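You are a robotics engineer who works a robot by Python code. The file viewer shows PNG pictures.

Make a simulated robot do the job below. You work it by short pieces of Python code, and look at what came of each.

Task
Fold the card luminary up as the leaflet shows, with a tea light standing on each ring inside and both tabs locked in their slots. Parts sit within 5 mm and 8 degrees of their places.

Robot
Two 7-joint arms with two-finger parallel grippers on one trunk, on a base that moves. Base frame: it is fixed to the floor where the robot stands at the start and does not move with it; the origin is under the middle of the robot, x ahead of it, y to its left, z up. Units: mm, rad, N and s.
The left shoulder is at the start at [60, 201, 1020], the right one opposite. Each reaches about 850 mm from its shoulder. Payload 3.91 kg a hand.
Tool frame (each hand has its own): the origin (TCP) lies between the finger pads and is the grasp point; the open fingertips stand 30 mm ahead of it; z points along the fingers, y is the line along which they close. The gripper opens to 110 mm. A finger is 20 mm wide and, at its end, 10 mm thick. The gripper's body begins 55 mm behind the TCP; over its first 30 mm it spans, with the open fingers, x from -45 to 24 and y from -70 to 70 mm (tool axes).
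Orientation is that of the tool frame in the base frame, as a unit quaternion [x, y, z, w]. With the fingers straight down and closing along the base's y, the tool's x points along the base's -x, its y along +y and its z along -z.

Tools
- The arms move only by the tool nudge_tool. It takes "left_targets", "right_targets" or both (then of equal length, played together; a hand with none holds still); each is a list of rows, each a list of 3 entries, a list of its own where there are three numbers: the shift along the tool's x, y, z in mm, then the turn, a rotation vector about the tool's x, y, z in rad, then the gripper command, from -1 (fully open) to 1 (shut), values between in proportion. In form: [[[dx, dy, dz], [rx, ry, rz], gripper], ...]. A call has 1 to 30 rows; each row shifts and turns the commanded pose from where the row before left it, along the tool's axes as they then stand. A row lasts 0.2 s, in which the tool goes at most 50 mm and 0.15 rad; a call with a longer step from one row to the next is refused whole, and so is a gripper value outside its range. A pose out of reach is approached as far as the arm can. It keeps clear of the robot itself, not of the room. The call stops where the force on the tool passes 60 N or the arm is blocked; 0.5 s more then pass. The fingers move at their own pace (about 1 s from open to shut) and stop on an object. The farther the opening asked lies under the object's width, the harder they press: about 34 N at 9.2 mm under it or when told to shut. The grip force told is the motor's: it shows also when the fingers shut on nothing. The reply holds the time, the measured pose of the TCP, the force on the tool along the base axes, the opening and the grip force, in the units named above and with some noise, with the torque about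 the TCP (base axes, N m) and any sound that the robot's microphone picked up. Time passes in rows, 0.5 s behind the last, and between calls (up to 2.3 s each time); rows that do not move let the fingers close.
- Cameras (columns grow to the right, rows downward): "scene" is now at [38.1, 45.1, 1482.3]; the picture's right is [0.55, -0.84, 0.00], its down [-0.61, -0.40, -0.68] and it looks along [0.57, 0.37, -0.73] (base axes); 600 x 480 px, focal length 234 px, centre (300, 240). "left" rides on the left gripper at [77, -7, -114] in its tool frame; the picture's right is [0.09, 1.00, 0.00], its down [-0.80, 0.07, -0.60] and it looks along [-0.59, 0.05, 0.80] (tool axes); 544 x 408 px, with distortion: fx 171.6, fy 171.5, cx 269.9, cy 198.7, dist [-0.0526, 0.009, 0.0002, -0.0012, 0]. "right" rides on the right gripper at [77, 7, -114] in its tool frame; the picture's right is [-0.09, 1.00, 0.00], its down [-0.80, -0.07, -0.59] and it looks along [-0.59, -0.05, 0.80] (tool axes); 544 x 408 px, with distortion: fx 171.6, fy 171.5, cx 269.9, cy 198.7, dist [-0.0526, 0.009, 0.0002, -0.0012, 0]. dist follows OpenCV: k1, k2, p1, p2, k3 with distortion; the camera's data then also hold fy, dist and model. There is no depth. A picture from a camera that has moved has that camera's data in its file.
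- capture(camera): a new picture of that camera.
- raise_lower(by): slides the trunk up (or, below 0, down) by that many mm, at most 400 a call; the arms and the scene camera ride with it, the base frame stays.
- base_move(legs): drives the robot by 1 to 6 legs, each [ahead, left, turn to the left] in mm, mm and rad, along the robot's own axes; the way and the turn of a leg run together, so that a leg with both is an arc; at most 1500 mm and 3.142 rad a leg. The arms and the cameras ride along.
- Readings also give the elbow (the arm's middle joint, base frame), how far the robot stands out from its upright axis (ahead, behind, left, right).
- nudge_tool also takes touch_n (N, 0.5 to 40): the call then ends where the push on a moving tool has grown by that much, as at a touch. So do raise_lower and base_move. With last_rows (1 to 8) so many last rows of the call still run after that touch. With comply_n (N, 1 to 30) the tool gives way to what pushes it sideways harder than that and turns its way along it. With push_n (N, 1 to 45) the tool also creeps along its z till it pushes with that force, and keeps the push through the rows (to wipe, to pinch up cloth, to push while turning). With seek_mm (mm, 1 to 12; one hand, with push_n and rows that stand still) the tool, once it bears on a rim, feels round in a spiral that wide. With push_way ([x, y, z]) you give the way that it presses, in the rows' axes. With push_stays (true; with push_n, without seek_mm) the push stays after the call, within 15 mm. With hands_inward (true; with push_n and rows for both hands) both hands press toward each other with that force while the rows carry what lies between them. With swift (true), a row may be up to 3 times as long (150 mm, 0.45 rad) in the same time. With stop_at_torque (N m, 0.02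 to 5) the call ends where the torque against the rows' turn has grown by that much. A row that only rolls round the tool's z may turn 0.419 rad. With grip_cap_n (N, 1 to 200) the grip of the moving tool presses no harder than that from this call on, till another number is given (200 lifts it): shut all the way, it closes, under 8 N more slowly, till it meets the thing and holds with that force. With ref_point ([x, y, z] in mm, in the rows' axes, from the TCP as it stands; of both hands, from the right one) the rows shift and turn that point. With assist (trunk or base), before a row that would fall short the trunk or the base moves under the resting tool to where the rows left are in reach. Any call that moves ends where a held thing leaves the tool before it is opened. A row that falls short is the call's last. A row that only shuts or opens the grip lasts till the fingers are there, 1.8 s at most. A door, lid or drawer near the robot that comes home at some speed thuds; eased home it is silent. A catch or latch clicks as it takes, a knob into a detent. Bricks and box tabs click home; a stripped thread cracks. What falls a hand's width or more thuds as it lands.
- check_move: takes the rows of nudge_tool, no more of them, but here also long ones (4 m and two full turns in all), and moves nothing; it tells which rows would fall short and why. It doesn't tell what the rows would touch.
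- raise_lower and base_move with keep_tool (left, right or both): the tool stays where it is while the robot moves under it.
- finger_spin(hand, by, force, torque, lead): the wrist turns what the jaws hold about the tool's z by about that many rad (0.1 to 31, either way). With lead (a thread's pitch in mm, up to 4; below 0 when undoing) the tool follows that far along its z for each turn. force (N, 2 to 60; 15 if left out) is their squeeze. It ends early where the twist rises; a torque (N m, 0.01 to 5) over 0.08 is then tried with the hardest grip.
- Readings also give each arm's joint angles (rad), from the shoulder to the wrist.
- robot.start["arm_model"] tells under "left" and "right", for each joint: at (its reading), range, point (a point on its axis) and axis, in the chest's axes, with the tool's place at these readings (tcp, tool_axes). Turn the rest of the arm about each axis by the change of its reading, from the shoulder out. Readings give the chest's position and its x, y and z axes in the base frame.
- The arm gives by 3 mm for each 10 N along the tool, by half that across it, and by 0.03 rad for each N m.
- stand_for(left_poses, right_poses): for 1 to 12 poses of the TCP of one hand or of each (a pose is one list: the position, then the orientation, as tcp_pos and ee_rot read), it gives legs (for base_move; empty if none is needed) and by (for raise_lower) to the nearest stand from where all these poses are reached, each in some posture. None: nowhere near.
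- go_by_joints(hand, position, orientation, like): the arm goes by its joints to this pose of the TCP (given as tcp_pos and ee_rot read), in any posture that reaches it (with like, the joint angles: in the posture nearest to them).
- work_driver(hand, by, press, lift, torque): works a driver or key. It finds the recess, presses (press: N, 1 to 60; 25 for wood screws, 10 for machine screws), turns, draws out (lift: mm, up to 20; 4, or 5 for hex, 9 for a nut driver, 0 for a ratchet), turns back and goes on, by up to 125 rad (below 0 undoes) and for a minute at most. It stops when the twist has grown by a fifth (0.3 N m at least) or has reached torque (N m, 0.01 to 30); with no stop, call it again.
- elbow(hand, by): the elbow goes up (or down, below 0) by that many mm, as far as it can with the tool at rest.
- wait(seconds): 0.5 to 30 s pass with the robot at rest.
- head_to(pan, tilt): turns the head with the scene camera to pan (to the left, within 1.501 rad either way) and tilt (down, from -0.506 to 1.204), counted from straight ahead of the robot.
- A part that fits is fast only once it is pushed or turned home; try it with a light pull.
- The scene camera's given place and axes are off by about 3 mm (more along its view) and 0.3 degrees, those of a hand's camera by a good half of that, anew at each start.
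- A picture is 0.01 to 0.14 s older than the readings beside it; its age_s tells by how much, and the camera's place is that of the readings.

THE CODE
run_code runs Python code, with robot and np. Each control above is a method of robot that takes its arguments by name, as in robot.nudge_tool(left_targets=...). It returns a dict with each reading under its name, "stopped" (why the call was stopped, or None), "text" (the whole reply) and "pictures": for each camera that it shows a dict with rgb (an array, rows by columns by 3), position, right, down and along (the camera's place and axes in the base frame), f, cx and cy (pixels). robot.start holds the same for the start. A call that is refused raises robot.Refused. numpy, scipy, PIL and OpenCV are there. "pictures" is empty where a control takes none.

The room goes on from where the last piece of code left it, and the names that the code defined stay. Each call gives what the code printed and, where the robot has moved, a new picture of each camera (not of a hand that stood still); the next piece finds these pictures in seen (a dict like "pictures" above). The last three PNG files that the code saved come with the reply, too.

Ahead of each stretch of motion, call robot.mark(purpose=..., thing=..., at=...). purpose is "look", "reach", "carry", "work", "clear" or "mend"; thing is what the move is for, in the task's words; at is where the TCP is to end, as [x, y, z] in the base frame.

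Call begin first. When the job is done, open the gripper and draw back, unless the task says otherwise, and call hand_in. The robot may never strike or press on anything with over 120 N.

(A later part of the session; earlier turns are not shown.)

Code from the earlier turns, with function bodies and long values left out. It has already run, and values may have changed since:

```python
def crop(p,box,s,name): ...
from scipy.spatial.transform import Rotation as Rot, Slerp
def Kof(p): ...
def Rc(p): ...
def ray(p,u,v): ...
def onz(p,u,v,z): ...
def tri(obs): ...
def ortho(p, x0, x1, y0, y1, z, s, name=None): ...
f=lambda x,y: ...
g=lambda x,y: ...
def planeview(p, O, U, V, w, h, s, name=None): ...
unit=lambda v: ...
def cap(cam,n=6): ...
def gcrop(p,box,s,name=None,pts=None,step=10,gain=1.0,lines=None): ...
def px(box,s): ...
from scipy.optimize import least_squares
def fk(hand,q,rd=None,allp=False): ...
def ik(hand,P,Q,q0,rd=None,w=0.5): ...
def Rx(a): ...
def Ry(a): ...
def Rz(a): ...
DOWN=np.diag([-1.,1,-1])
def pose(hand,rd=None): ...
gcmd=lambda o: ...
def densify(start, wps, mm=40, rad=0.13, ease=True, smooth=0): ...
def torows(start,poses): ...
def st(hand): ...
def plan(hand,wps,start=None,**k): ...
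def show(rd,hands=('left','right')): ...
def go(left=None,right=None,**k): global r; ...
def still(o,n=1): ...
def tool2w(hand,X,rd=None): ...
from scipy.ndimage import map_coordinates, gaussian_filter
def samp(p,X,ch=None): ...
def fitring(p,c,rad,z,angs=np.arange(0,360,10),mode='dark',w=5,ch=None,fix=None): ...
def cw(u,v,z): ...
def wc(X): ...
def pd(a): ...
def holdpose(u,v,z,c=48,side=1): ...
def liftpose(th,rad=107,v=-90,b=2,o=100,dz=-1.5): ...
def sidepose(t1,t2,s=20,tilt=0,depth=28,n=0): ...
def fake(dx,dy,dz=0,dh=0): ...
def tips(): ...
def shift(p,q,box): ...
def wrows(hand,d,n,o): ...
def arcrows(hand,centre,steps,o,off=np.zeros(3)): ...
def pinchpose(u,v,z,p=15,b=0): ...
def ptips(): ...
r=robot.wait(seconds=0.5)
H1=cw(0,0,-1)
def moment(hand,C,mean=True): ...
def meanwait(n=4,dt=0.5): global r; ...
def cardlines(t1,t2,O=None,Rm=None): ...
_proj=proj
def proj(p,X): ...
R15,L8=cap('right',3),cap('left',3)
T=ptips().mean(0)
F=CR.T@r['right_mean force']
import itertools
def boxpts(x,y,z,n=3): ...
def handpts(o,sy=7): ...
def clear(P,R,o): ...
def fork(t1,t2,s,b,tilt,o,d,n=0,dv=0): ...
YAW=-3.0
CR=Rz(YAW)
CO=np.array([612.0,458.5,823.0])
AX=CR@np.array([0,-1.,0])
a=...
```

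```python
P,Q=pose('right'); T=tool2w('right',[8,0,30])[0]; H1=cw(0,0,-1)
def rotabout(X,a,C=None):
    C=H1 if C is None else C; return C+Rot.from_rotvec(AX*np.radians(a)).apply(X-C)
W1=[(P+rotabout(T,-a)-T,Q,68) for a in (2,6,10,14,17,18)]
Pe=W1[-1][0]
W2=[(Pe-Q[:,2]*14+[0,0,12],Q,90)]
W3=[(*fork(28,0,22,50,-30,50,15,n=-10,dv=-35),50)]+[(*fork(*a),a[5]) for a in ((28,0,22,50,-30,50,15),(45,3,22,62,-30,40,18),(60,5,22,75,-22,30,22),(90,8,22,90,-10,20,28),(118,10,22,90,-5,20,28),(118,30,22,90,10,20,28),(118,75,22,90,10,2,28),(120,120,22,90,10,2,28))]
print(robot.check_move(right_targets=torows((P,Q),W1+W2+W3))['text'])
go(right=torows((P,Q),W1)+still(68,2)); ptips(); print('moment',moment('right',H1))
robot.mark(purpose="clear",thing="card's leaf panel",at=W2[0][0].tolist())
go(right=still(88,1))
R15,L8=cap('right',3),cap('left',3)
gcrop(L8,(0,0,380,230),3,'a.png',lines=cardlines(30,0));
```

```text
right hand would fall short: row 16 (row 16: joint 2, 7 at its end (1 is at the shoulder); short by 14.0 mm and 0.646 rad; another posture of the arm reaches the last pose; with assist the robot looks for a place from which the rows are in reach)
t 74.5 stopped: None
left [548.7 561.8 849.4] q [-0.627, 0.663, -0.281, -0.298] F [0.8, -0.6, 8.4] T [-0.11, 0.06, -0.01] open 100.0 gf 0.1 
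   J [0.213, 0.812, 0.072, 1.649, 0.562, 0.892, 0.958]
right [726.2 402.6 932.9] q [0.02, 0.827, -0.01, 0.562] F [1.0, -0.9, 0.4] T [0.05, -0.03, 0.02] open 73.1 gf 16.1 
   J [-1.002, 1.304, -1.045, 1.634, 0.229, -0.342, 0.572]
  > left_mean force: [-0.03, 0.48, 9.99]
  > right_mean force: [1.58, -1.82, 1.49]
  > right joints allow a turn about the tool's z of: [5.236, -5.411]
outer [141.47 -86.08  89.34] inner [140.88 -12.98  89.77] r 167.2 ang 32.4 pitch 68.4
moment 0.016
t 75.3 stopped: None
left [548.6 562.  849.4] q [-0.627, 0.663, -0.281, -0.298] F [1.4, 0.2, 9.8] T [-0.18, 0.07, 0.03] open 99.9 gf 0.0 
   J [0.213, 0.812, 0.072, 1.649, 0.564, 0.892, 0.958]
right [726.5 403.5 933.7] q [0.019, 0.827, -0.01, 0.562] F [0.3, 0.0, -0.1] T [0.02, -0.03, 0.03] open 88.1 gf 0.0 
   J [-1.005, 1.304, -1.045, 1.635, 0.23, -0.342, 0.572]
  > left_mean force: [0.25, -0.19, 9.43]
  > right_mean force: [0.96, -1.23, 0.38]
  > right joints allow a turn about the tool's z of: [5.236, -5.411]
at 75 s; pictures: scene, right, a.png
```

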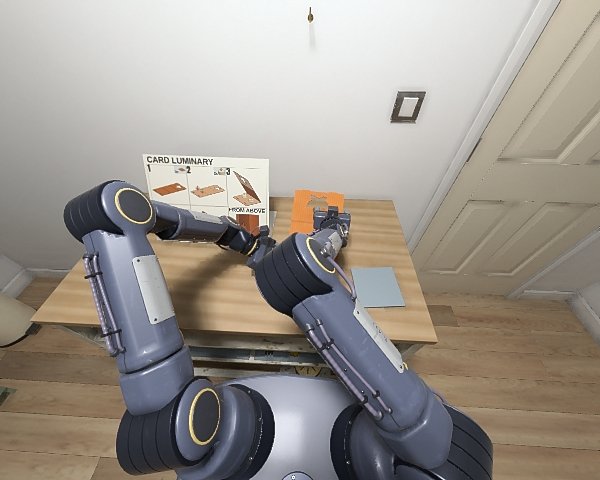

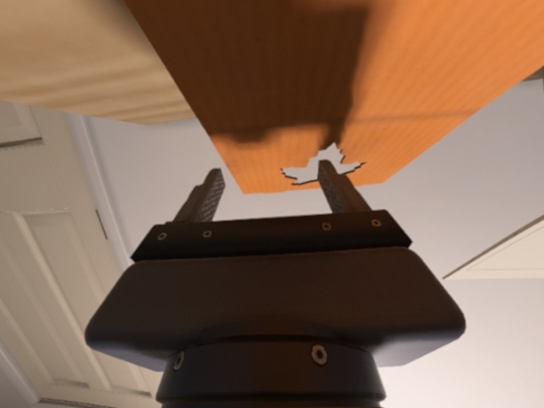

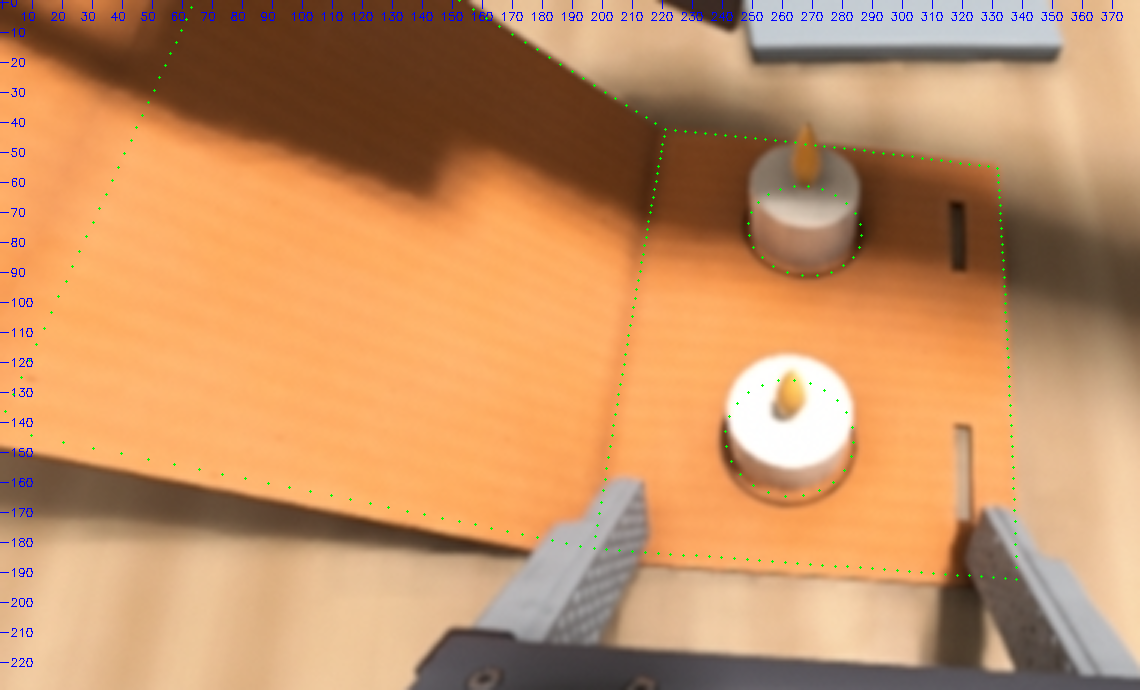

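```python
def cardmodel(x):
    O=np.array([x[0],x[1],x[2]]);Rm=Rz(x[3]);t1,t2=x[4],x[5]
    W=lambda p,v:O+Rm@(np.array(p,float)+[0,v,0])
    a=np.zeros(3);b=120*pd(t1);c=b+119*pd(t1+t2);n=np.array([-139,0,0.])
    E={}
    for nm,v in (('R',-90),('L',90)):
        E['base'+nm]=(W(n,v),W(a,v));E['back'+nm]=(W(a,v),W(b,v));E['front'+nm]=(W(b,v),W(c,v))
    for nm,p in (('near',n),('c1',a),('c2',b),('end',c)): E[nm]=(W(p,-90),W(p,90))
    return E
def fitcard(obs,x0,free,w=6,it=5,prior=None):
    # obs: list of (picture, edge name, f0, f1, mode)
    x=np.array(x0,float); free=list(free)
    for k in range(it):
        E=cardmodel(x); D=[]
        for p,nm,f0,f1,mode in obs:
            a,b=E[nm]; fs_=np.linspace(f0,f1,max(4,int(22*(f1-f0)))); X=a+fs_[:,None]*(b-a)
            uv=proj(p,X); t=proj(p,X+unit(b-a))-uv; 
            img=np.asarray(p['rgb'],float)
            for f_,c,tt in zip(fs_,uv,t):
                if not(3<c[0]<img.shape[1]-3 and 3<c[1]<img.shape[0]-3): continue
                nn=unit([-tt[1],tt[0]]); ss=np.arange(-w,w,.1); q=c+ss[:,None]*nn
                v=np.array([gaussian_filter(map_coordinates(img[...,j],[q[:,1],q[:,0]],order=1,mode='nearest'),6,mode='nearest') for j in range(3)])
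                if mode=='dark': m=v.mean(0); i=np.argmin(m/np.linspace(m[0],m[-1],len(m)))
                else: i=np.argmax(np.linalg.norm(np.gradient(v,axis=1),axis=0))
                D.append((p,nm,f_,q[i],nn))
        def res(y):
            xx=x.copy();xx[free]=y;E=cardmodel(xx)
            rr=[(proj(p,E[nm][0]+f_*(E[nm][1]-E[nm][0]))[0]-q)@nn for p,nm,f_,q,nn in D]
            return np.r_[rr,0.05*(y-np.array(x0)[free])]
        s=least_squares(res,x[free],loss='soft_l1',f_scale=.5); x[free]=s.x; w=max(3,w*.7)
    return x,np.median(np.abs(s.fun)).round(2)
def mlines(x): return [list(e) for e in cardmodel(x).values()]
X0=[614,460,823,-2.6,33,0]
xr,e=fitcard([(R15,'backR',.2,1,'e'),(R15,'frontR',0,1,'e'),(R15,'backL',.2,1,'e'),(R15,'frontL',0,1,'e'),(R15,'end',.02,.12,'e'),(R15,'end',.35,.5,'e'),(R15,'end',.88,.98,'e'),(R15,'c2',.6,.98,'dark')],X0,[0,1,3,4,5]); print(xr,e)
xl,e=fitcard([(L8,'backL',.2,.95,'e'),(L8,'backR',0.05,.4,'e'),(L8,'baseL',.2,.8,'e'),(L8,'baseR',0.02,.3,'e'),(L8,'near',.02,.7,'e'),(L8,'c1',.3,.7,'dark')],X0,[0,1,2,3,4]); print(xl,e)
gcrop(R15,(130,0,544,230),3,'b.png',lines=mlines(xr));gcrop(L8,(0,0,380,230),3,'a.png',lines=mlines(xl));
```

```text
[610.62 462.7  823.    -3.32  31.76   1.55] 0.19
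[613.04 463.68 826.69  -2.4   33.5    0.  ] 0.2
at 75 s; pictures: b.png, a.png
```

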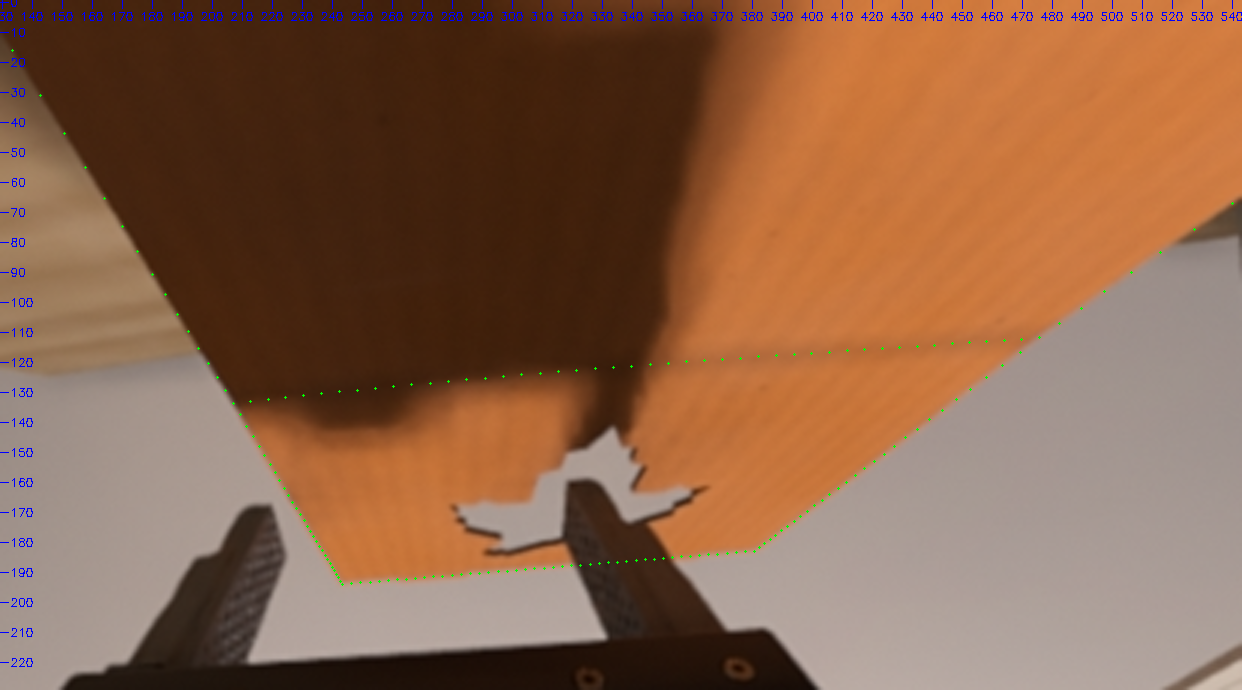

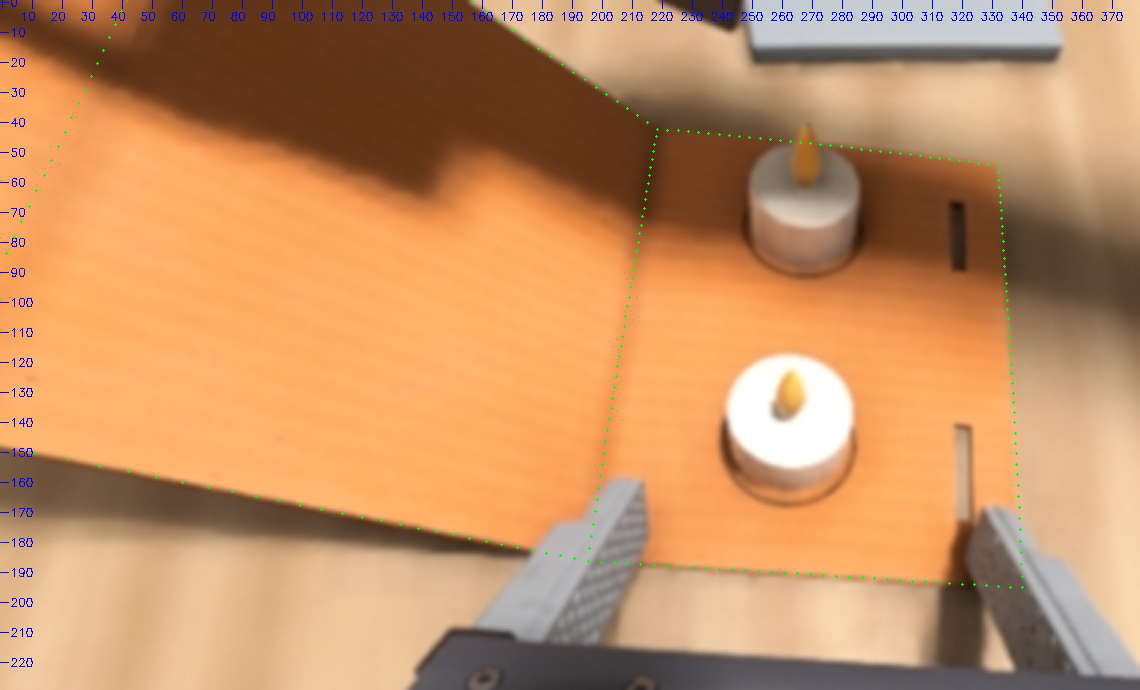

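```python
def setcard(x,y,yaw,z=823.):
    global CO,CR,YAW,AX,H1
    YAW=yaw;CR=Rz(yaw);CO=np.array([x,y,z]);AX=CR@np.array([0,-1.,0]);H1=cw(0,0,-1)
setcard(612.5,461.5,-2.7)
def carddist(P,R,o,t1,t2,sy=7):
    X=wc(np.vstack(list(handpts(o,sy).values()))@R.T+P); best=1e9
    for A,a in ((np.zeros(3),t1),(120*pd(t1),t1+t2)):
        Y=(X-A)@Ry(-a); d=np.linalg.norm(Y-np.clip(Y,[0,-90,-2],[123,90,0]),axis=1); best=min(best,d.min())
    return round(best,1)
P,Q=pose('right')
back=(P-Q[:,2]*10+[-6,0,14],Q,88)
tail=[(*fork(*a),a[5]) for a in ((60,5,20,75,-22,30,22),(90,8,20,90,-10,20,28),(116,10,20,90,-5,20,28),(118,30,20,90,10,20,28),(118,75,20,90,10,2,28),(120,120,20,90,10,2,28))]
for b,tl in ((50,-30),(60,-30),(60,-20),(70,-30),(50,-15)):
    pre=(*fork(32.5,0,20,b,tl,50,15,n=-10,dv=-35),50)
    W=[back,pre,(*fork(32.5,0,20,b,tl,50,15),50)]+tail
    print(b,tl,robot.check_move(right_targets=torows((P,Q),W))['text'])
q0=ik('right',back[0],back[1],np.array(r['right_joint angles']))[0]
pre=(*fork(32.5,0,20,60,-30,50,15,n=-10,dv=-35),50)
q1,e,_=ik('right',pre[0],pre[1],np.array([0,1.1,-0.3,1.1,-2.0,-1.4,2.0]));print(q0,q1,e)
for f_ in np.linspace(0,1,11):
    p_,r_=fk('right',q0+f_*(q1-q0)); print(round(f_,1),p_,carddist(p_,r_,88,32.5,0))
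```

```text
50 -30 right hand would fall short: row 9 (row 9: joint 2, 7 at its end (1 is at the shoulder); short by 13.0 mm and 0.646 rad; another posture of the arm reaches the last pose; with assist the robot looks for a place from which the rows are in reach)
60 -30 right hand would fall short: row 9 (row 9: joint 2, 7 at its end (1 is at the shoulder); short by 13.0 mm and 0.646 rad; another posture of the arm reaches the last pose; with assist the robot looks for a place from which the rows are in reach)
60 -20 right hand would fall short: row 9 (row 9: joint 2, 7 at its end (1 is at the shoulder); short by 13.0 mm and 0.646 rad; another posture of the arm reaches the last pose; with assist the robot looks for a place from which the rows are in reach)
70 -30 right hand would fall short: row 9 (row 9: joint 2, 7 at its end (1 is at the shoulder); short by 13.0 mm and 0.646 rad; another posture of the arm reaches the last pose; with assist the robot looks for a place from which the rows are in reach)
50 -15 right hand would fall short: row 9 (row 9: joint 2, 7 at its end (1 is at the shoulder); short by 13.0 mm and 0.646 rad; another posture of the arm reaches the last pose; with assist the robot looks for a place from which the rows are in reach)
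[-1.05  1.26 -1.06  1.68  0.22 -0.32  0.56] [-0.05  1.2  -0.46  0.67 -2.23 -1.54  2.1 ] 0.001257559207056714
0.0 [711.21 403.88 951.38] 24.0
0.1 [741.27 432.2  955.41] 5.4
0.2 [762.43 459.97 958.78] 0.0
0.3 [774.27 483.42 961.31] 0.0
0.4 [777.52 499.12 962.4 ] 0.0
0.5 [773.77 504.26 961.16] 0.0
0.6 [765.13 496.9  956.77] 0.0
0.7 [753.75 475.88 948.85] 0.0
0.8 [741.34 440.88 937.84] 0.0
0.9 [728.72 392.24 925.09] 6.1
1.0 [715.54 331.08 912.82] 40.3
at 75 s; pictures: scene
```

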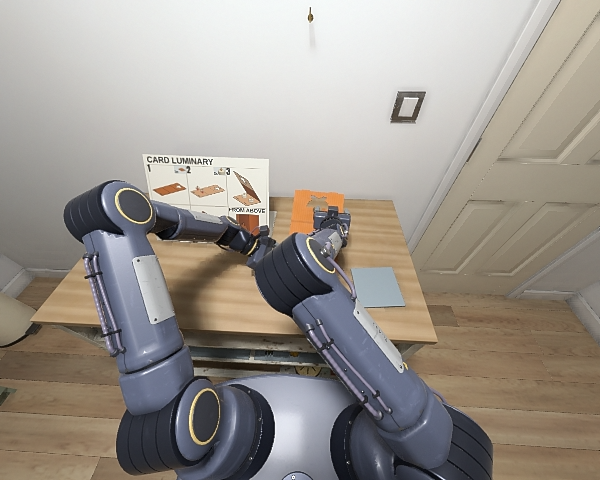

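```python
print(Q[:,2],pre[1][:,2],pre[1][:,0])
def chk(W):
    t=robot.check_move(right_targets=torows(pose('right'),W))['text']; return t[:150]
for nm,via in (('yaw40',(back[0]+[-15,-75,5],Rz(40)@Q,70)),('yaw40up',(back[0]+[-15,-75,5],Rz(40)@Ry(-12)@Q,70)),('yaw25up',(back[0]+[-15,-65,5],Rz(25)@Ry(-12)@Q,70)),('yaw60',(back[0]+[-15,-85,0],Rz(60)@Q,70))):
    pre=(*fork(32.5,0,20,60,-30,50,15,n=-10,dv=-35),50)
    print(nm,chk([back,via,pre,(*fork(32.5,0,20,60,-30,50,15),50)]+tail))
print('direct',chk([back]+tail))
```

```text
[ 0.93 -0.04 -0.37] [-0.06  0.75 -0.65] [-0.75 -0.47 -0.47]
yaw40 every row is in reach
yaw40up every row is in reach
yaw25up every row is in reach
yaw60 every row is in reach
direct every row is in reach
at 75 s; pictures: scene
```

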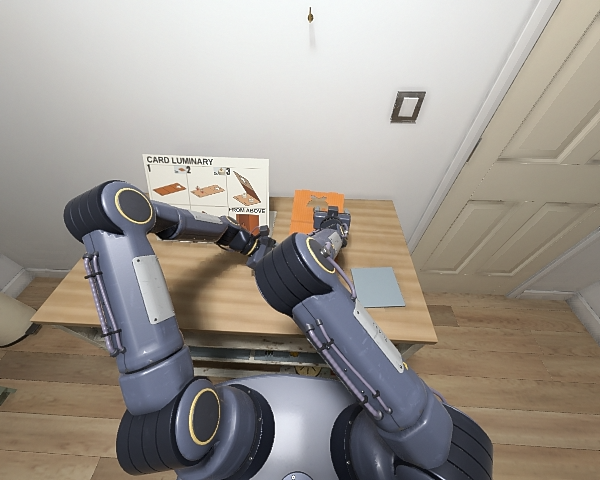

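```python
def lightdist(P,R,o,sy=7):
    X=wc(np.vstack(list(handpts(o,sy).values()))@R.T+P); best=1e9
    for v in (-45,45):
        rr=np.hypot(X[:,0]+60,X[:,1]-v)
        best=min(best,np.hypot(np.maximum(rr-19,0),np.maximum(X[:,2]-20,0)).min(),np.hypot(np.maximum(rr-5,0),np.maximum(X[:,2]-40,0)).min())
    return round(best,1)
back=(P-Q[:,2]*8+[-6,-3,12],Q,88)
via=(back[0]+[-15,-70,3],Rz(40)@Ry(-4)@Q,66)
pre=(*fork(32.5,0,20,60,-27,50,15,n=-10,dv=-28),50)
D=densify(st('right'),[back,via,pre],mm=30,rad=0.11)
for d in D: print(d[0],carddist(*d,32.5,0),lightdist(*d),clear(*d))
print(chk(D+[(*fork(32.5,0,20,60,-27,50,15),50)]+tail))
```

```text
[716.58 401.51 944.74] 15.4 30.0 {'fing': 103, 'body': 121, 'wr': 121, 'cam': 65}
[711.14 391.78 949.03] 24.0 26.8 {'fing': 107, 'body': 124, 'wr': 124, 'cam': 68}
[708.79 380.82 949.5 ] 27.9 37.3 {'fing': 108, 'body': 124, 'wr': 123, 'cam': 67}
[706.44 369.86 949.97] 32.1 59.9 {'fing': 108, 'body': 124, 'wr': 122, 'cam': 59}
[704.09 358.9  950.44] 35.9 80.7 {'fing': 109, 'body': 124, 'wr': 115, 'cam': 58}
[701.74 347.94 950.91] 39.5 100.2 {'fing': 110, 'body': 123, 'wr': 114, 'cam': 57}
[699.39 336.98 951.38] 43.0 114.4 {'fing': 111, 'body': 123, 'wr': 113, 'cam': 56}
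[698.94 331.16 949.75] 43.6 121.4 {'fing': 107, 'body': 122, 'wr': 115, 'cam': 58}
[700.93 331.97 945.4 ] 40.9 127.3 {'fing': 99, 'body': 117, 'wr': 126, 'cam': 64}
[702.92 332.78 941.06] 35.8 133.8 {'fing': 90, 'body': 112, 'wr': 131, 'cam': 70}
[704.91 333.59 936.71] 29.8 140.6 {'fing': 82, 'body': 107, 'wr': 135, 'cam': 76}
[706.89 334.4  932.36] 25.0 144.7 {'fing': 75, 'body': 101, 'wr': 136, 'cam': 87}
[708.88 335.22 928.02] 21.6 143.1 {'fing': 67, 'body': 95, 'wr': 137, 'cam': 91}
[710.87 336.03 923.67] 19.6 141.9 {'fing': 61, 'body': 89, 'wr': 136, 'cam': 94}
[712.86 336.84 919.33] 19.3 141.0 {'fing': 55, 'body': 83, 'wr': 135, 'cam': 96}
[714.85 337.65 914.98] 20.3 140.5 {'fing': 49, 'body': 76, 'wr': 132, 'cam': 98}
[715.85 338.06 912.81] 21.2 140.4 {'fing': 46, 'body': 72, 'wr': 129, 'cam': 99}
every row is in reach
at 75 s; pictures: scene
```

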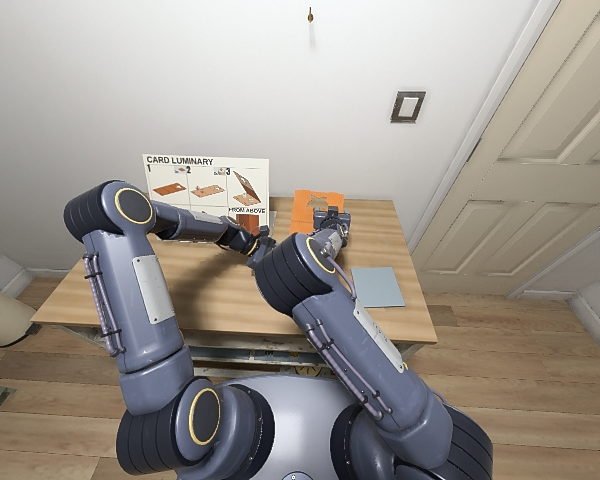

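```python
Pl,Ql=pose('left')
du=CR@np.array([8.5,0.5,0])
ll=torows((Pl,Ql),[(Pl+[0,0,5],Ql,100),(Pl+[0,0,9],Ql,100)]+[(Pl+[0,0,9]+du*f_,Ql,100-74*f_) for f_ in np.linspace(0,1,8)[1:]])
robot.mark(purpose="reach",thing="right edge of the card's leaf panel",at=fork(32.5,0,20,60,-27,50,15)[0].tolist())
go(left=ll,right=torows(pose('right'),D))
print(wc(tool2w('left',[[-10,18,30],[-10,-18,30]])))
R16,L9,S4=cap('right',3),cap('left',3),cap('scene',3)
X0=[612.5,461.5,823,-2.7,32.5,0]
gcrop(R16,(0,0,544,260),2.5,'b.png',lines=mlines(X0));gcrop(L9,(0,0,380,230),3,'a.png',lines=mlines(xl));
```

```text
t 79.0 stopped: None
left [556.7 561.  855.4] q [-0.629, 0.662, -0.28, -0.295] F [-0.4, 0.1, 0.0] T [-0.01, -0.03, 0.02] open 25.9 gf 0.0 
   J [0.197, 0.805, 0.063, 1.625, 0.555, 0.911, 0.988]
right [715.5 337.  911.8] q [-0.31, 0.849, 0.406, 0.133] F [0.3, -0.2, 0.3] T [0.0, -0.03, -0.02] open 50.2 gf 0.1 
   J [-0.171, 1.236, -0.82, 0.761, -1.876, -1.595, 2.028]
  > left joints allow a turn about the tool's z of: [5.061, -2.269]
  > right joints allow a turn about the tool's z of: [0.873, -5.061]
[[-78.5   81.23   4.91]
 [-42.5   81.08   4.89]]
at 79 s; pictures: scene, right, left, b.png, a.png
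```

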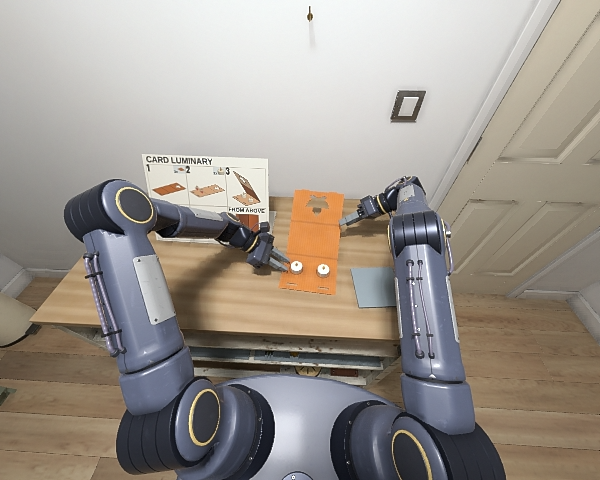

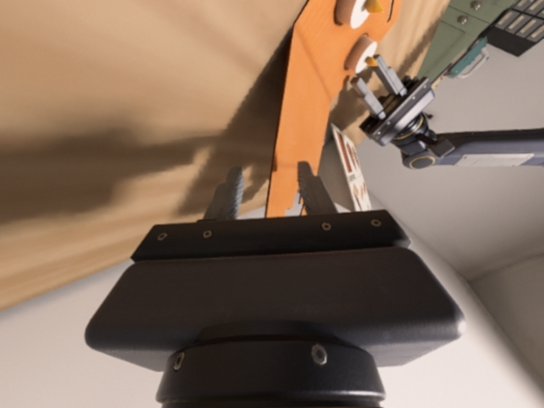

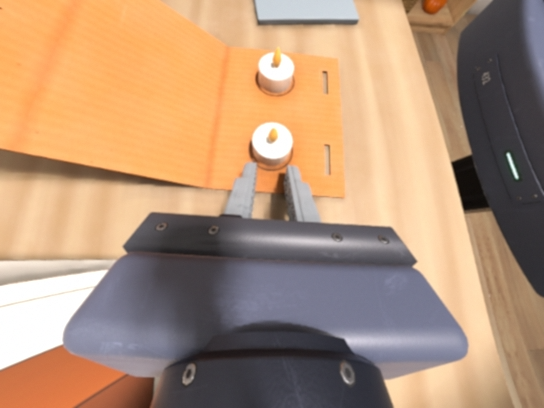

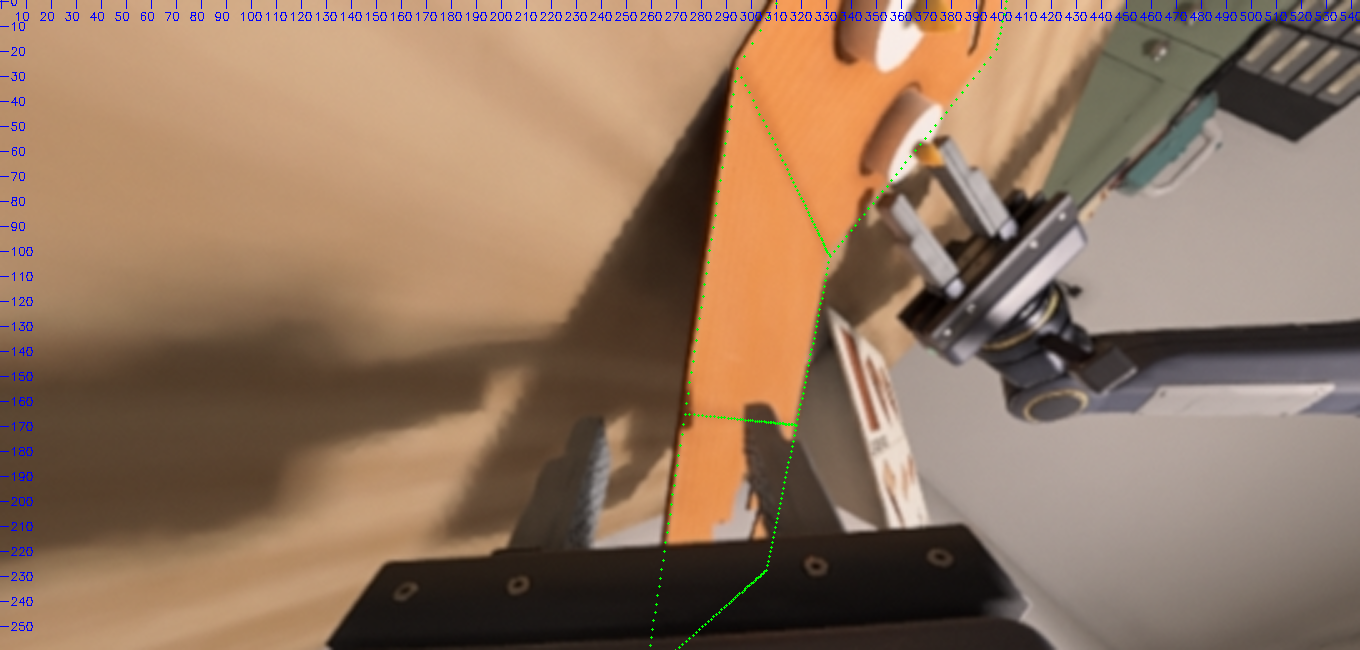

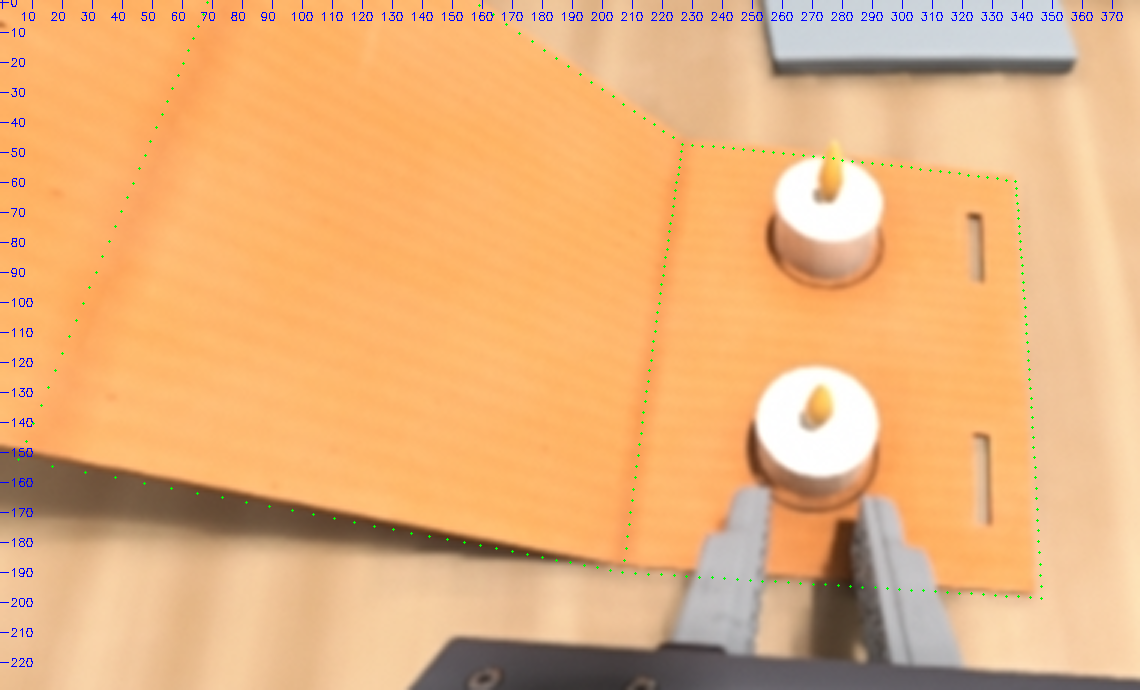

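```python
robot.mark(purpose="work",thing="hold the card's base panel down",at=[557,561,850.5])
go(left=wrows('left',[0,0,-7],3,26),touch_n=3)
P,Q=pose('left')
go(left=still(26,4),push_n=22,push_way=(Q.T@[0,0,-1]).tolist(),push_stays=True)
print(wc(tool2w('left',[[-10,18,30],[-10,-18,30]])))
R16,L9=cap('right',3),cap('left',3)
gcrop(R16,(220,0,420,225),5,'b.png',lines=mlines(X0));gcrop(L9,(150,20,380,230),5,'a.png');
```

```text
t 80.4 stopped: stopped in row 3 (left hand): the force on the tool changed by as much as was asked; the commanded pose now lies on the row's line, as far along as the tool got
left [557.6 560.8 851. ] q [-0.629, 0.662, -0.28, -0.296] F [-0.8, -0.2, 0.0] T [-0.03, 0.02, 0.01] open 25.9 gf 0.1 
   J [0.202, 0.817, 0.063, 1.621, 0.555, 0.904, 0.977]
right [715.3 337.  912. ] q [-0.309, 0.849, 0.406, 0.136] F [-0.7, -0.2, -0.5] T [0.01, 0.02, 0.0] open 50.2 gf 0.1 
   J [-0.171, 1.234, -0.82, 0.764, -1.874, -1.593, 2.025]
  > left joints allow a turn about the tool's z of: [5.061, -2.269]
  > stopped in row 3 (left hand): the force on the tool changed by as much as was asked; the commanded pose now lies on the row's line, as far along as the tool got
t 81.4 stopped: None
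left [559.1 561.  849. ] q [-0.625, 0.662, -0.286, -0.3] F [-0.3, 0.3, 25.5] T [-0.39, 0.14, -0.04] open 25.9 gf 0.0 
   J [0.213, 0.829, 0.07, 1.611, 0.564, 0.911, 0.963]
right [714.9 335.  912.6] q [-0.309, 0.849, 0.406, 0.136] F [-0.1, 0.7, -0.4] T [0.0, 0.01, 0.03] open 50.2 gf 0.1 
   J [-0.169, 1.237, -0.819, 0.759, -1.873, -1.593, 2.026]
  > left_mean force: [-0.12, 0.16, 16.53]
  > right_mean force: [-0.27, 0.2, 0.0]
  > left joints allow a turn about the tool's z of: [5.061, -2.269]
[[-76.07  80.97  -1.31]
 [-40.07  80.66  -1.18]]
at 81 s; pictures: scene, left, b.png, a.png
```

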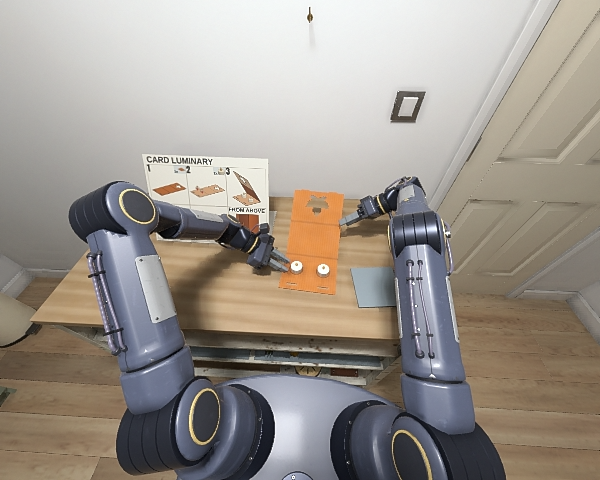

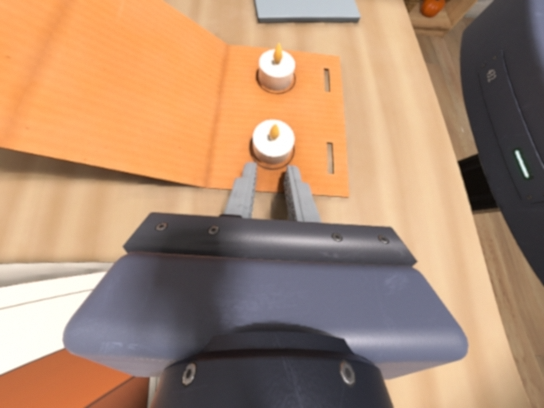

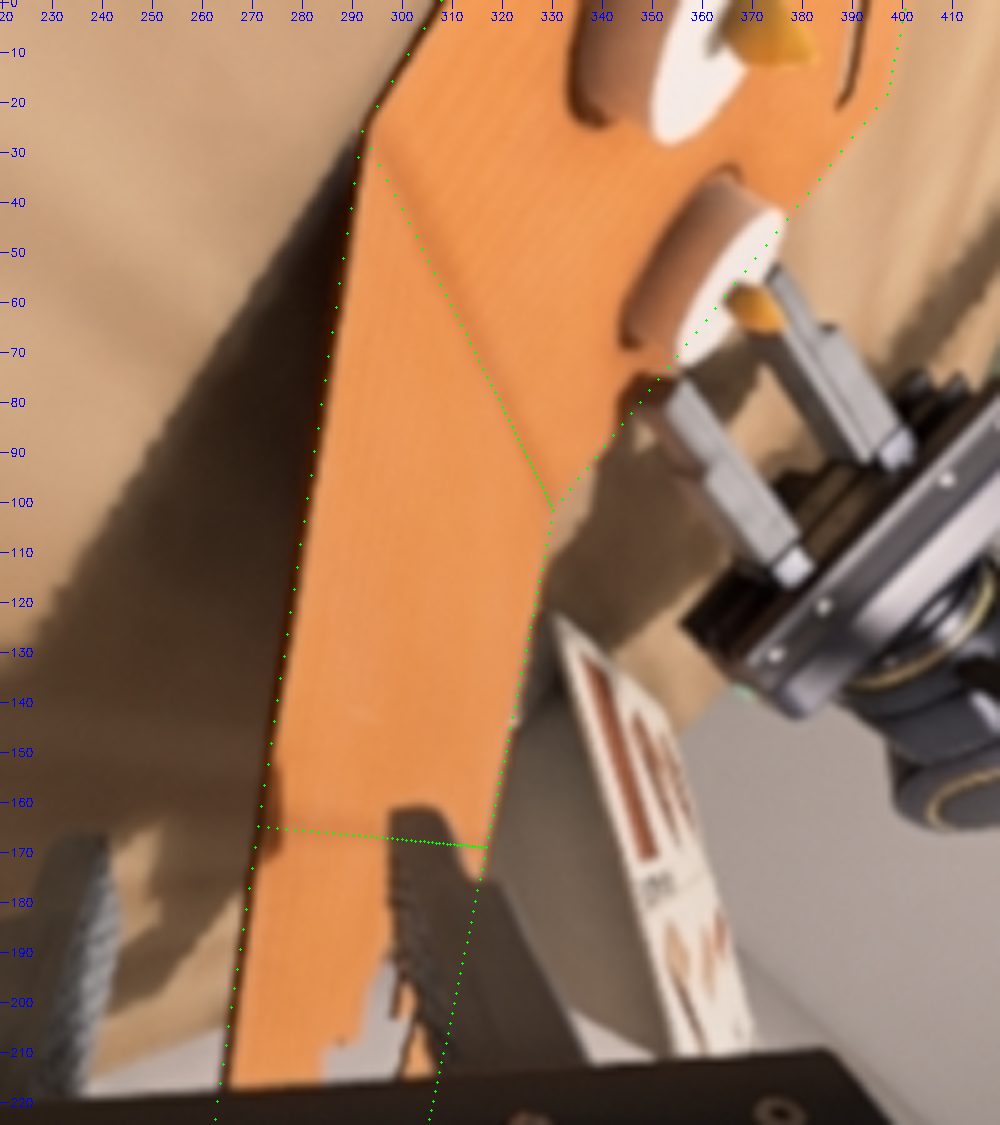

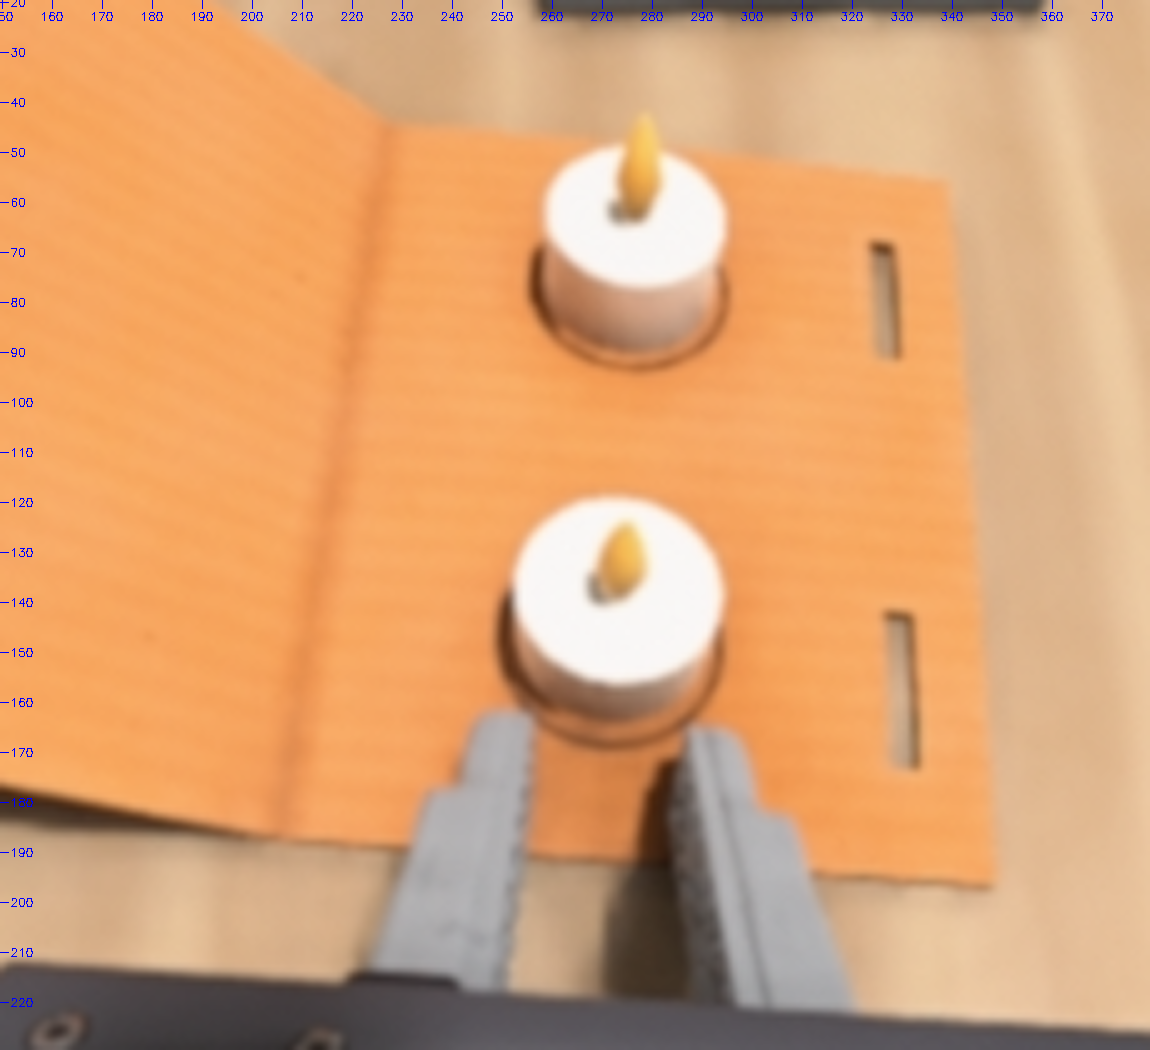

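```python
setcard(611.5,461.0,-2.6)
KEY=np.array([(32.5,0,20,60,-27,50,16,-8),(36,0,20,62,-27,48,18,0),(45,2,20,68,-26,42,20,0),(60,4,20,78,-22,32,23,0),(75,6,20,86,-16,24,26,0),(90,8,20,90,-12,18,28,0),(105,8,20,90,-9,16,28,0),(118,8,20,90,-7,16,28,0)],float)
def keyat(t): return np.array([np.interp(t,KEY[:,0],KEY[:,j]) for j in range(8)])
D1=densify(st('right'),[(*fork(*KEY[0]),50)],mm=12)
ts=[34,36.5,40,45,50,55,60,65,70,75,80,85,90,95,100,105,109.5,113.5,116.5,118]
D2=[(*fork(*keyat(t)),keyat(t)[5]) for t in ts]
for d in D1: print(d[0],carddist(*d,32.5,0))
for t,d in zip(ts,D2): print(t,d[0],lightdist(*d),clear(*d),carddist(*pose('left'),26,t,keyat(t)[1],-7))
rows=torows(pose('right'),D1+D2); print(len(rows),max(np.linalg.norm(x[1]) for x in rows),chk(D1+D2+tail[-3:]))
```

```text
[714.96 340.26 912.81] 19.8
[715.07 350.77 913.23] 13.6
[715.18 361.28 913.65] 8.2
[715.23 366.53 913.86] 4.0
34 [711.31 366.81 918.81] 134.5 {'fing': 53, 'body': 78, 'wr': 134, 'cam': 102} 31.5
36.5 [704.97 367.14 925.93] 133.1 {'fing': 61, 'body': 84, 'wr': 139, 'cam': 105} 31.5
40 [699.26 366.61 930.9 ] 131.3 {'fing': 68, 'body': 89, 'wr': 141, 'cam': 103} 31.5
45 [690.67 366.05 937.4 ] 127.8 {'fing': 77, 'body': 95, 'wr': 141, 'cam': 100} 31.5
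50 [681.84 365.59 943.25] 124.1 {'fing': 86, 'body': 100, 'wr': 140, 'cam': 96} 31.5
55 [672.59 365.34 948.35] 120.2 {'fing': 94, 'body': 104, 'wr': 138, 'cam': 90} 31.5
60 [662.98 365.3  952.71] 116.1 {'fing': 101, 'body': 109, 'wr': 137, 'cam': 84} 31.5
65 [652.7  365.7  956.32] 111.7 {'fing': 108, 'body': 114, 'wr': 134, 'cam': 78} 31.4
70 [642.17 366.26 959.13] 107.2 {'fing': 114, 'body': 118, 'wr': 131, 'cam': 72} 31.1
75 [631.45 366.97 961.13] 102.6 {'fing': 119, 'body': 123, 'wr': 126, 'cam': 67} 30.6
80 [620.19 367.78 962.39] 97.5 {'fing': 123, 'body': 129, 'wr': 123, 'cam': 60} 29.7
85 [608.88 368.66 962.76] 92.5 {'fing': 124, 'body': 121, 'wr': 120, 'cam': 54} 28.0
90 [597.57 369.58 962.24] 87.6 {'fing': 122, 'body': 113, 'wr': 111, 'cam': 48} 26.0
95 [585.81 370.11 960.9 ] 82.7 {'fing': 120, 'body': 105, 'wr': 108, 'cam': 43} 20.9
100 [574.21 370.63 958.57] 77.9 {'fing': 117, 'body': 96, 'wr': 103, 'cam': 38} 20.2
105 [562.86 371.14 955.26] 73.3 {'fing': 113, 'body': 87, 'wr': 96, 'cam': 33} 17.1
109.5 [552.64 371.6  951.34] 68.9 {'fing': 108, 'body': 78, 'wr': 90, 'cam': 28} 14.1
113.5 [543.84 372.   947.19] 65.2 {'fing': 102, 'body': 69, 'wr': 84, 'cam': 24} 11.4
116.5 [537.44 372.28 943.68] 62.5 {'fing': 98, 'body': 63, 'wr': 79, 'cam': 21} 9.4
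118 [534.31 372.43 941.8 ] 61.3 {'fing': 96, 'body': 59, 'wr': 77, 'cam': 20} 8.4
24 0.1023310323991093 every row is in reach
at 81 s; pictures: scene
```

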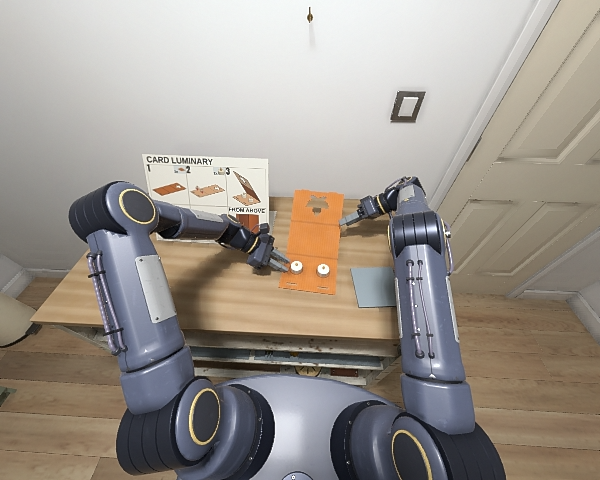

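```python
hp=handpts(26,-7)
def boxlines(B):
    B=np.array(B).reshape(2,2,2,3); L_=[]
    for i in (0,1):
        for j in (0,1): L_+=[B[:,i,j],B[i,:,j],B[i,j,:]]
    return L_
def handlines(hand,o):
    sy=7 if hand=='right' else -7
    return boxlines(tool2w(hand,handpts(o,sy)['cam']))+boxlines(tool2w(hand,boxpts((-45,24),(-70,70),(-85,-55),2)))
gcrop(R16,(335,45,475,190),8,'b.png',lines=handlines('left',26),gain=1.3)
S4=cap('scene',3);gcrop(S4,(215,170,425,290),7,'a.png',lines=handlines('left',26)+handlines('right',50),gain=1.3)
print(wc(tool2w('left',hp['cam'])))
```

```text
[[-27.25 109.66 161.1 ]
 [-73.25 110.14 160.93]
 [-26.75 154.3  151.16]
 [-72.74 154.78 150.99]
 [-27.29 115.93 189.23]
 [-73.28 116.41 189.07]
 [-26.78 160.56 179.3 ]
 [-72.78 161.04 179.13]]
at 81 s; pictures: b.png, a.png
```

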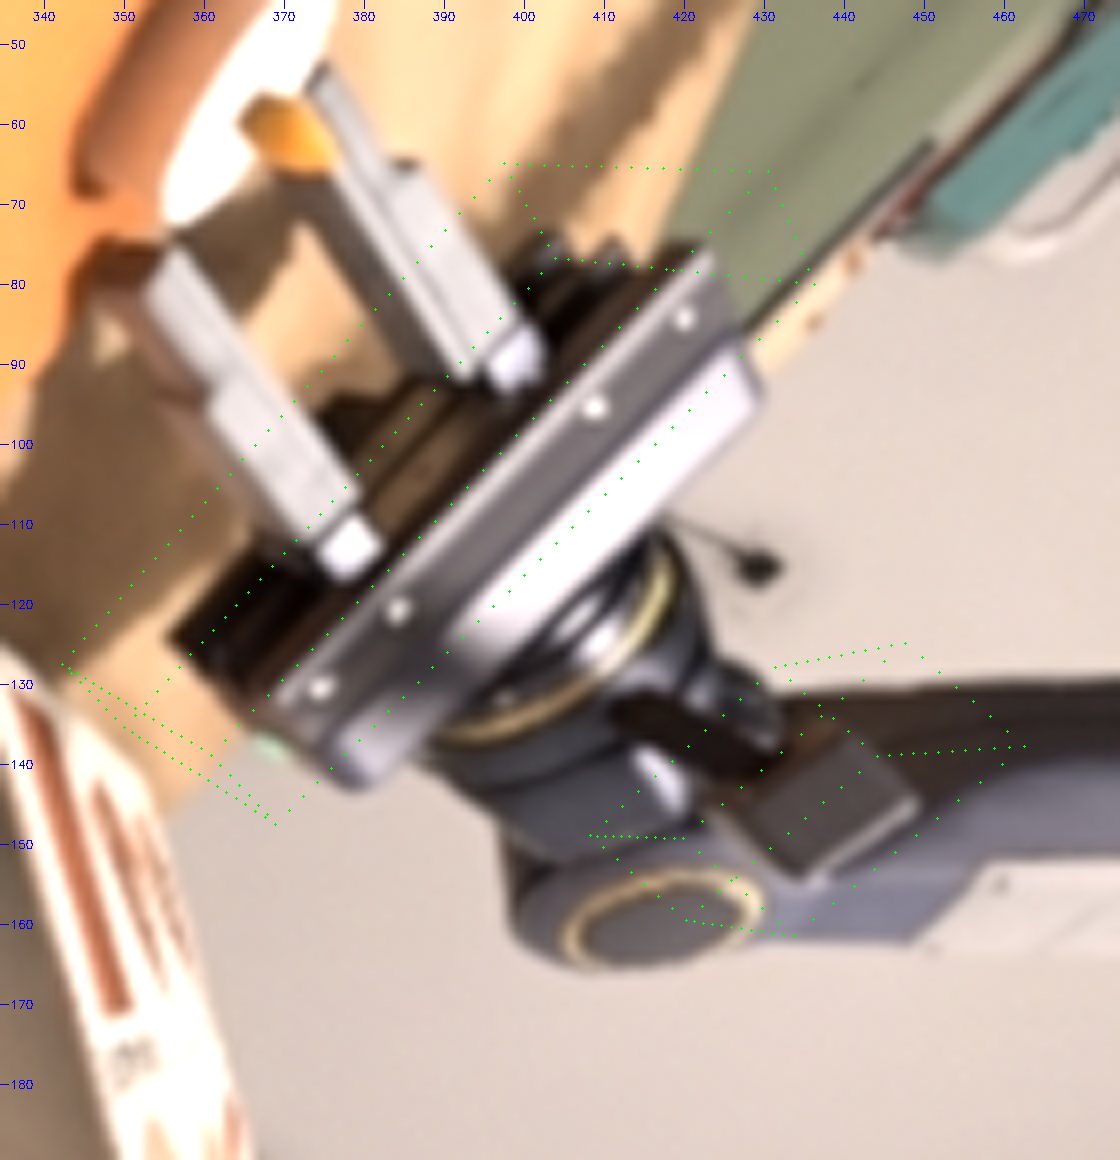

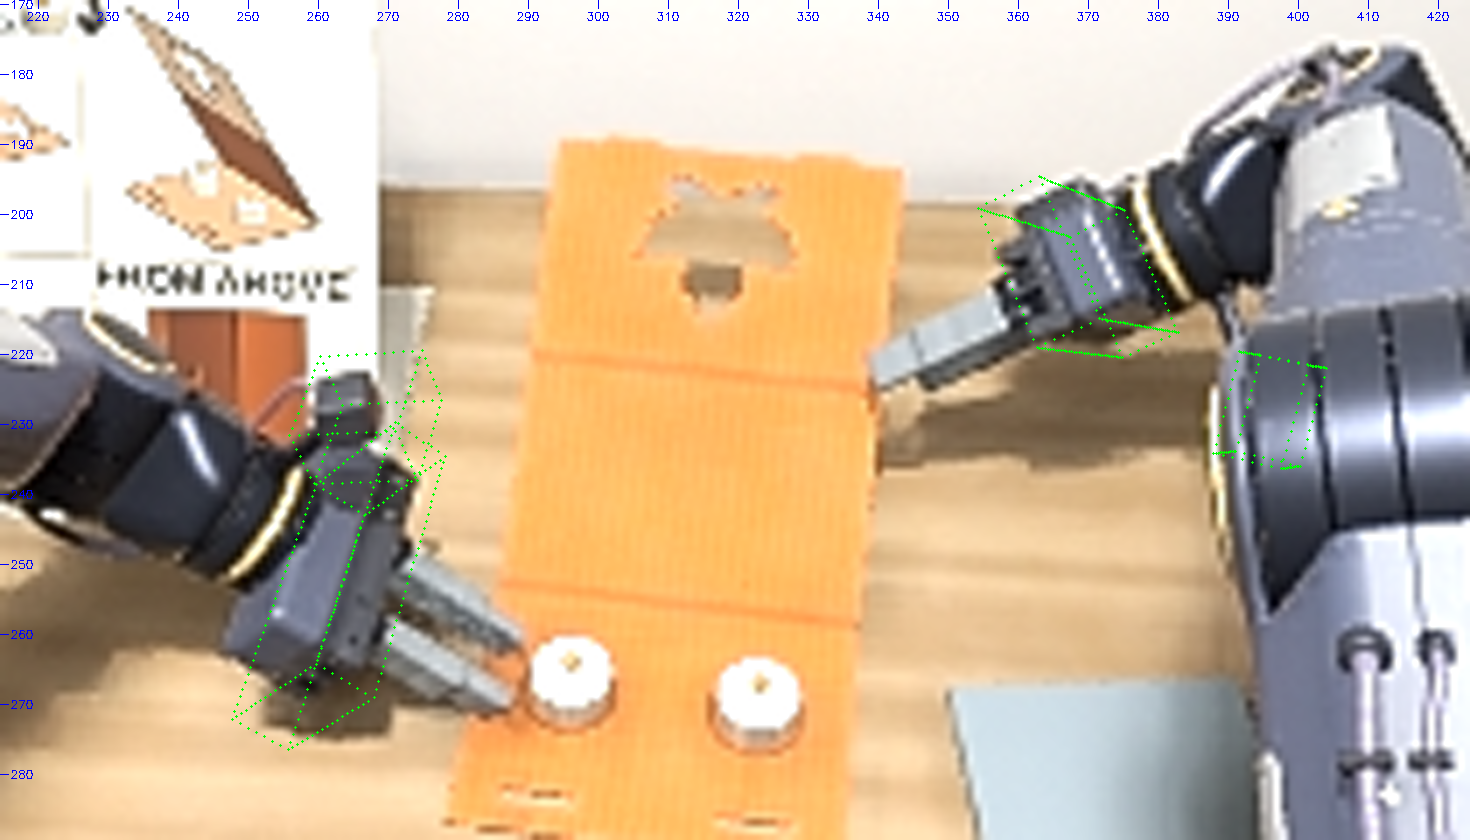

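```python
KEY[:,4]=[-27,-27,-26,-21,-15,-10,-6,-3]
D2=[(*fork(*keyat(t)),keyat(t)[5]) for t in ts]
robot.mark(purpose="work",thing="fold the back panel over (step 3)",at=D2[-1][0].tolist())
go(right=torows(pose('right'),D1+D2)+still(16,2)); print('moment',moment('right',H1),D2[-1][0])
R17,L10=cap('right',3),cap('left',3)
X0=[611.5,461,823,-2.6,118,8]
gcrop(R17,(120,0,420,230),4.5,'b.png',lines=mlines(X0));gcrop(L10,(150,0,544,260),3.5,'a.png',lines=mlines(X0));
```

```text
t 87.3 stopped: None
left [559.2 561.3 848.9] q [-0.625, 0.66, -0.287, -0.3] F [-0.5, -0.1, 22.8] T [-0.34, 0.11, -0.01] open 25.9 gf 0.0 
   J [0.213, 0.833, 0.07, 1.609, 0.564, 0.915, 0.963]
right [535.1 373.9 941.6] q [0.631, -0.353, -0.29, -0.627] F [1.9, -0.1, 0.4] T [0.0, 0.03, 0.0] open 17.6 gf 0.4 
   J [-0.159, 0.913, -0.543, 1.766, -1.649, -1.644, -0.164]
  > left_mean force: [-0.33, -0.13, 22.94]
  > right_mean force: [0.71, -0.33, 0.72]
  > right joints allow a turn about the tool's z of: [3.142, -2.793]
moment -0.169 [534.39 372.41 941.69]
at 87 s; pictures: scene, right, b.png, a.png
```

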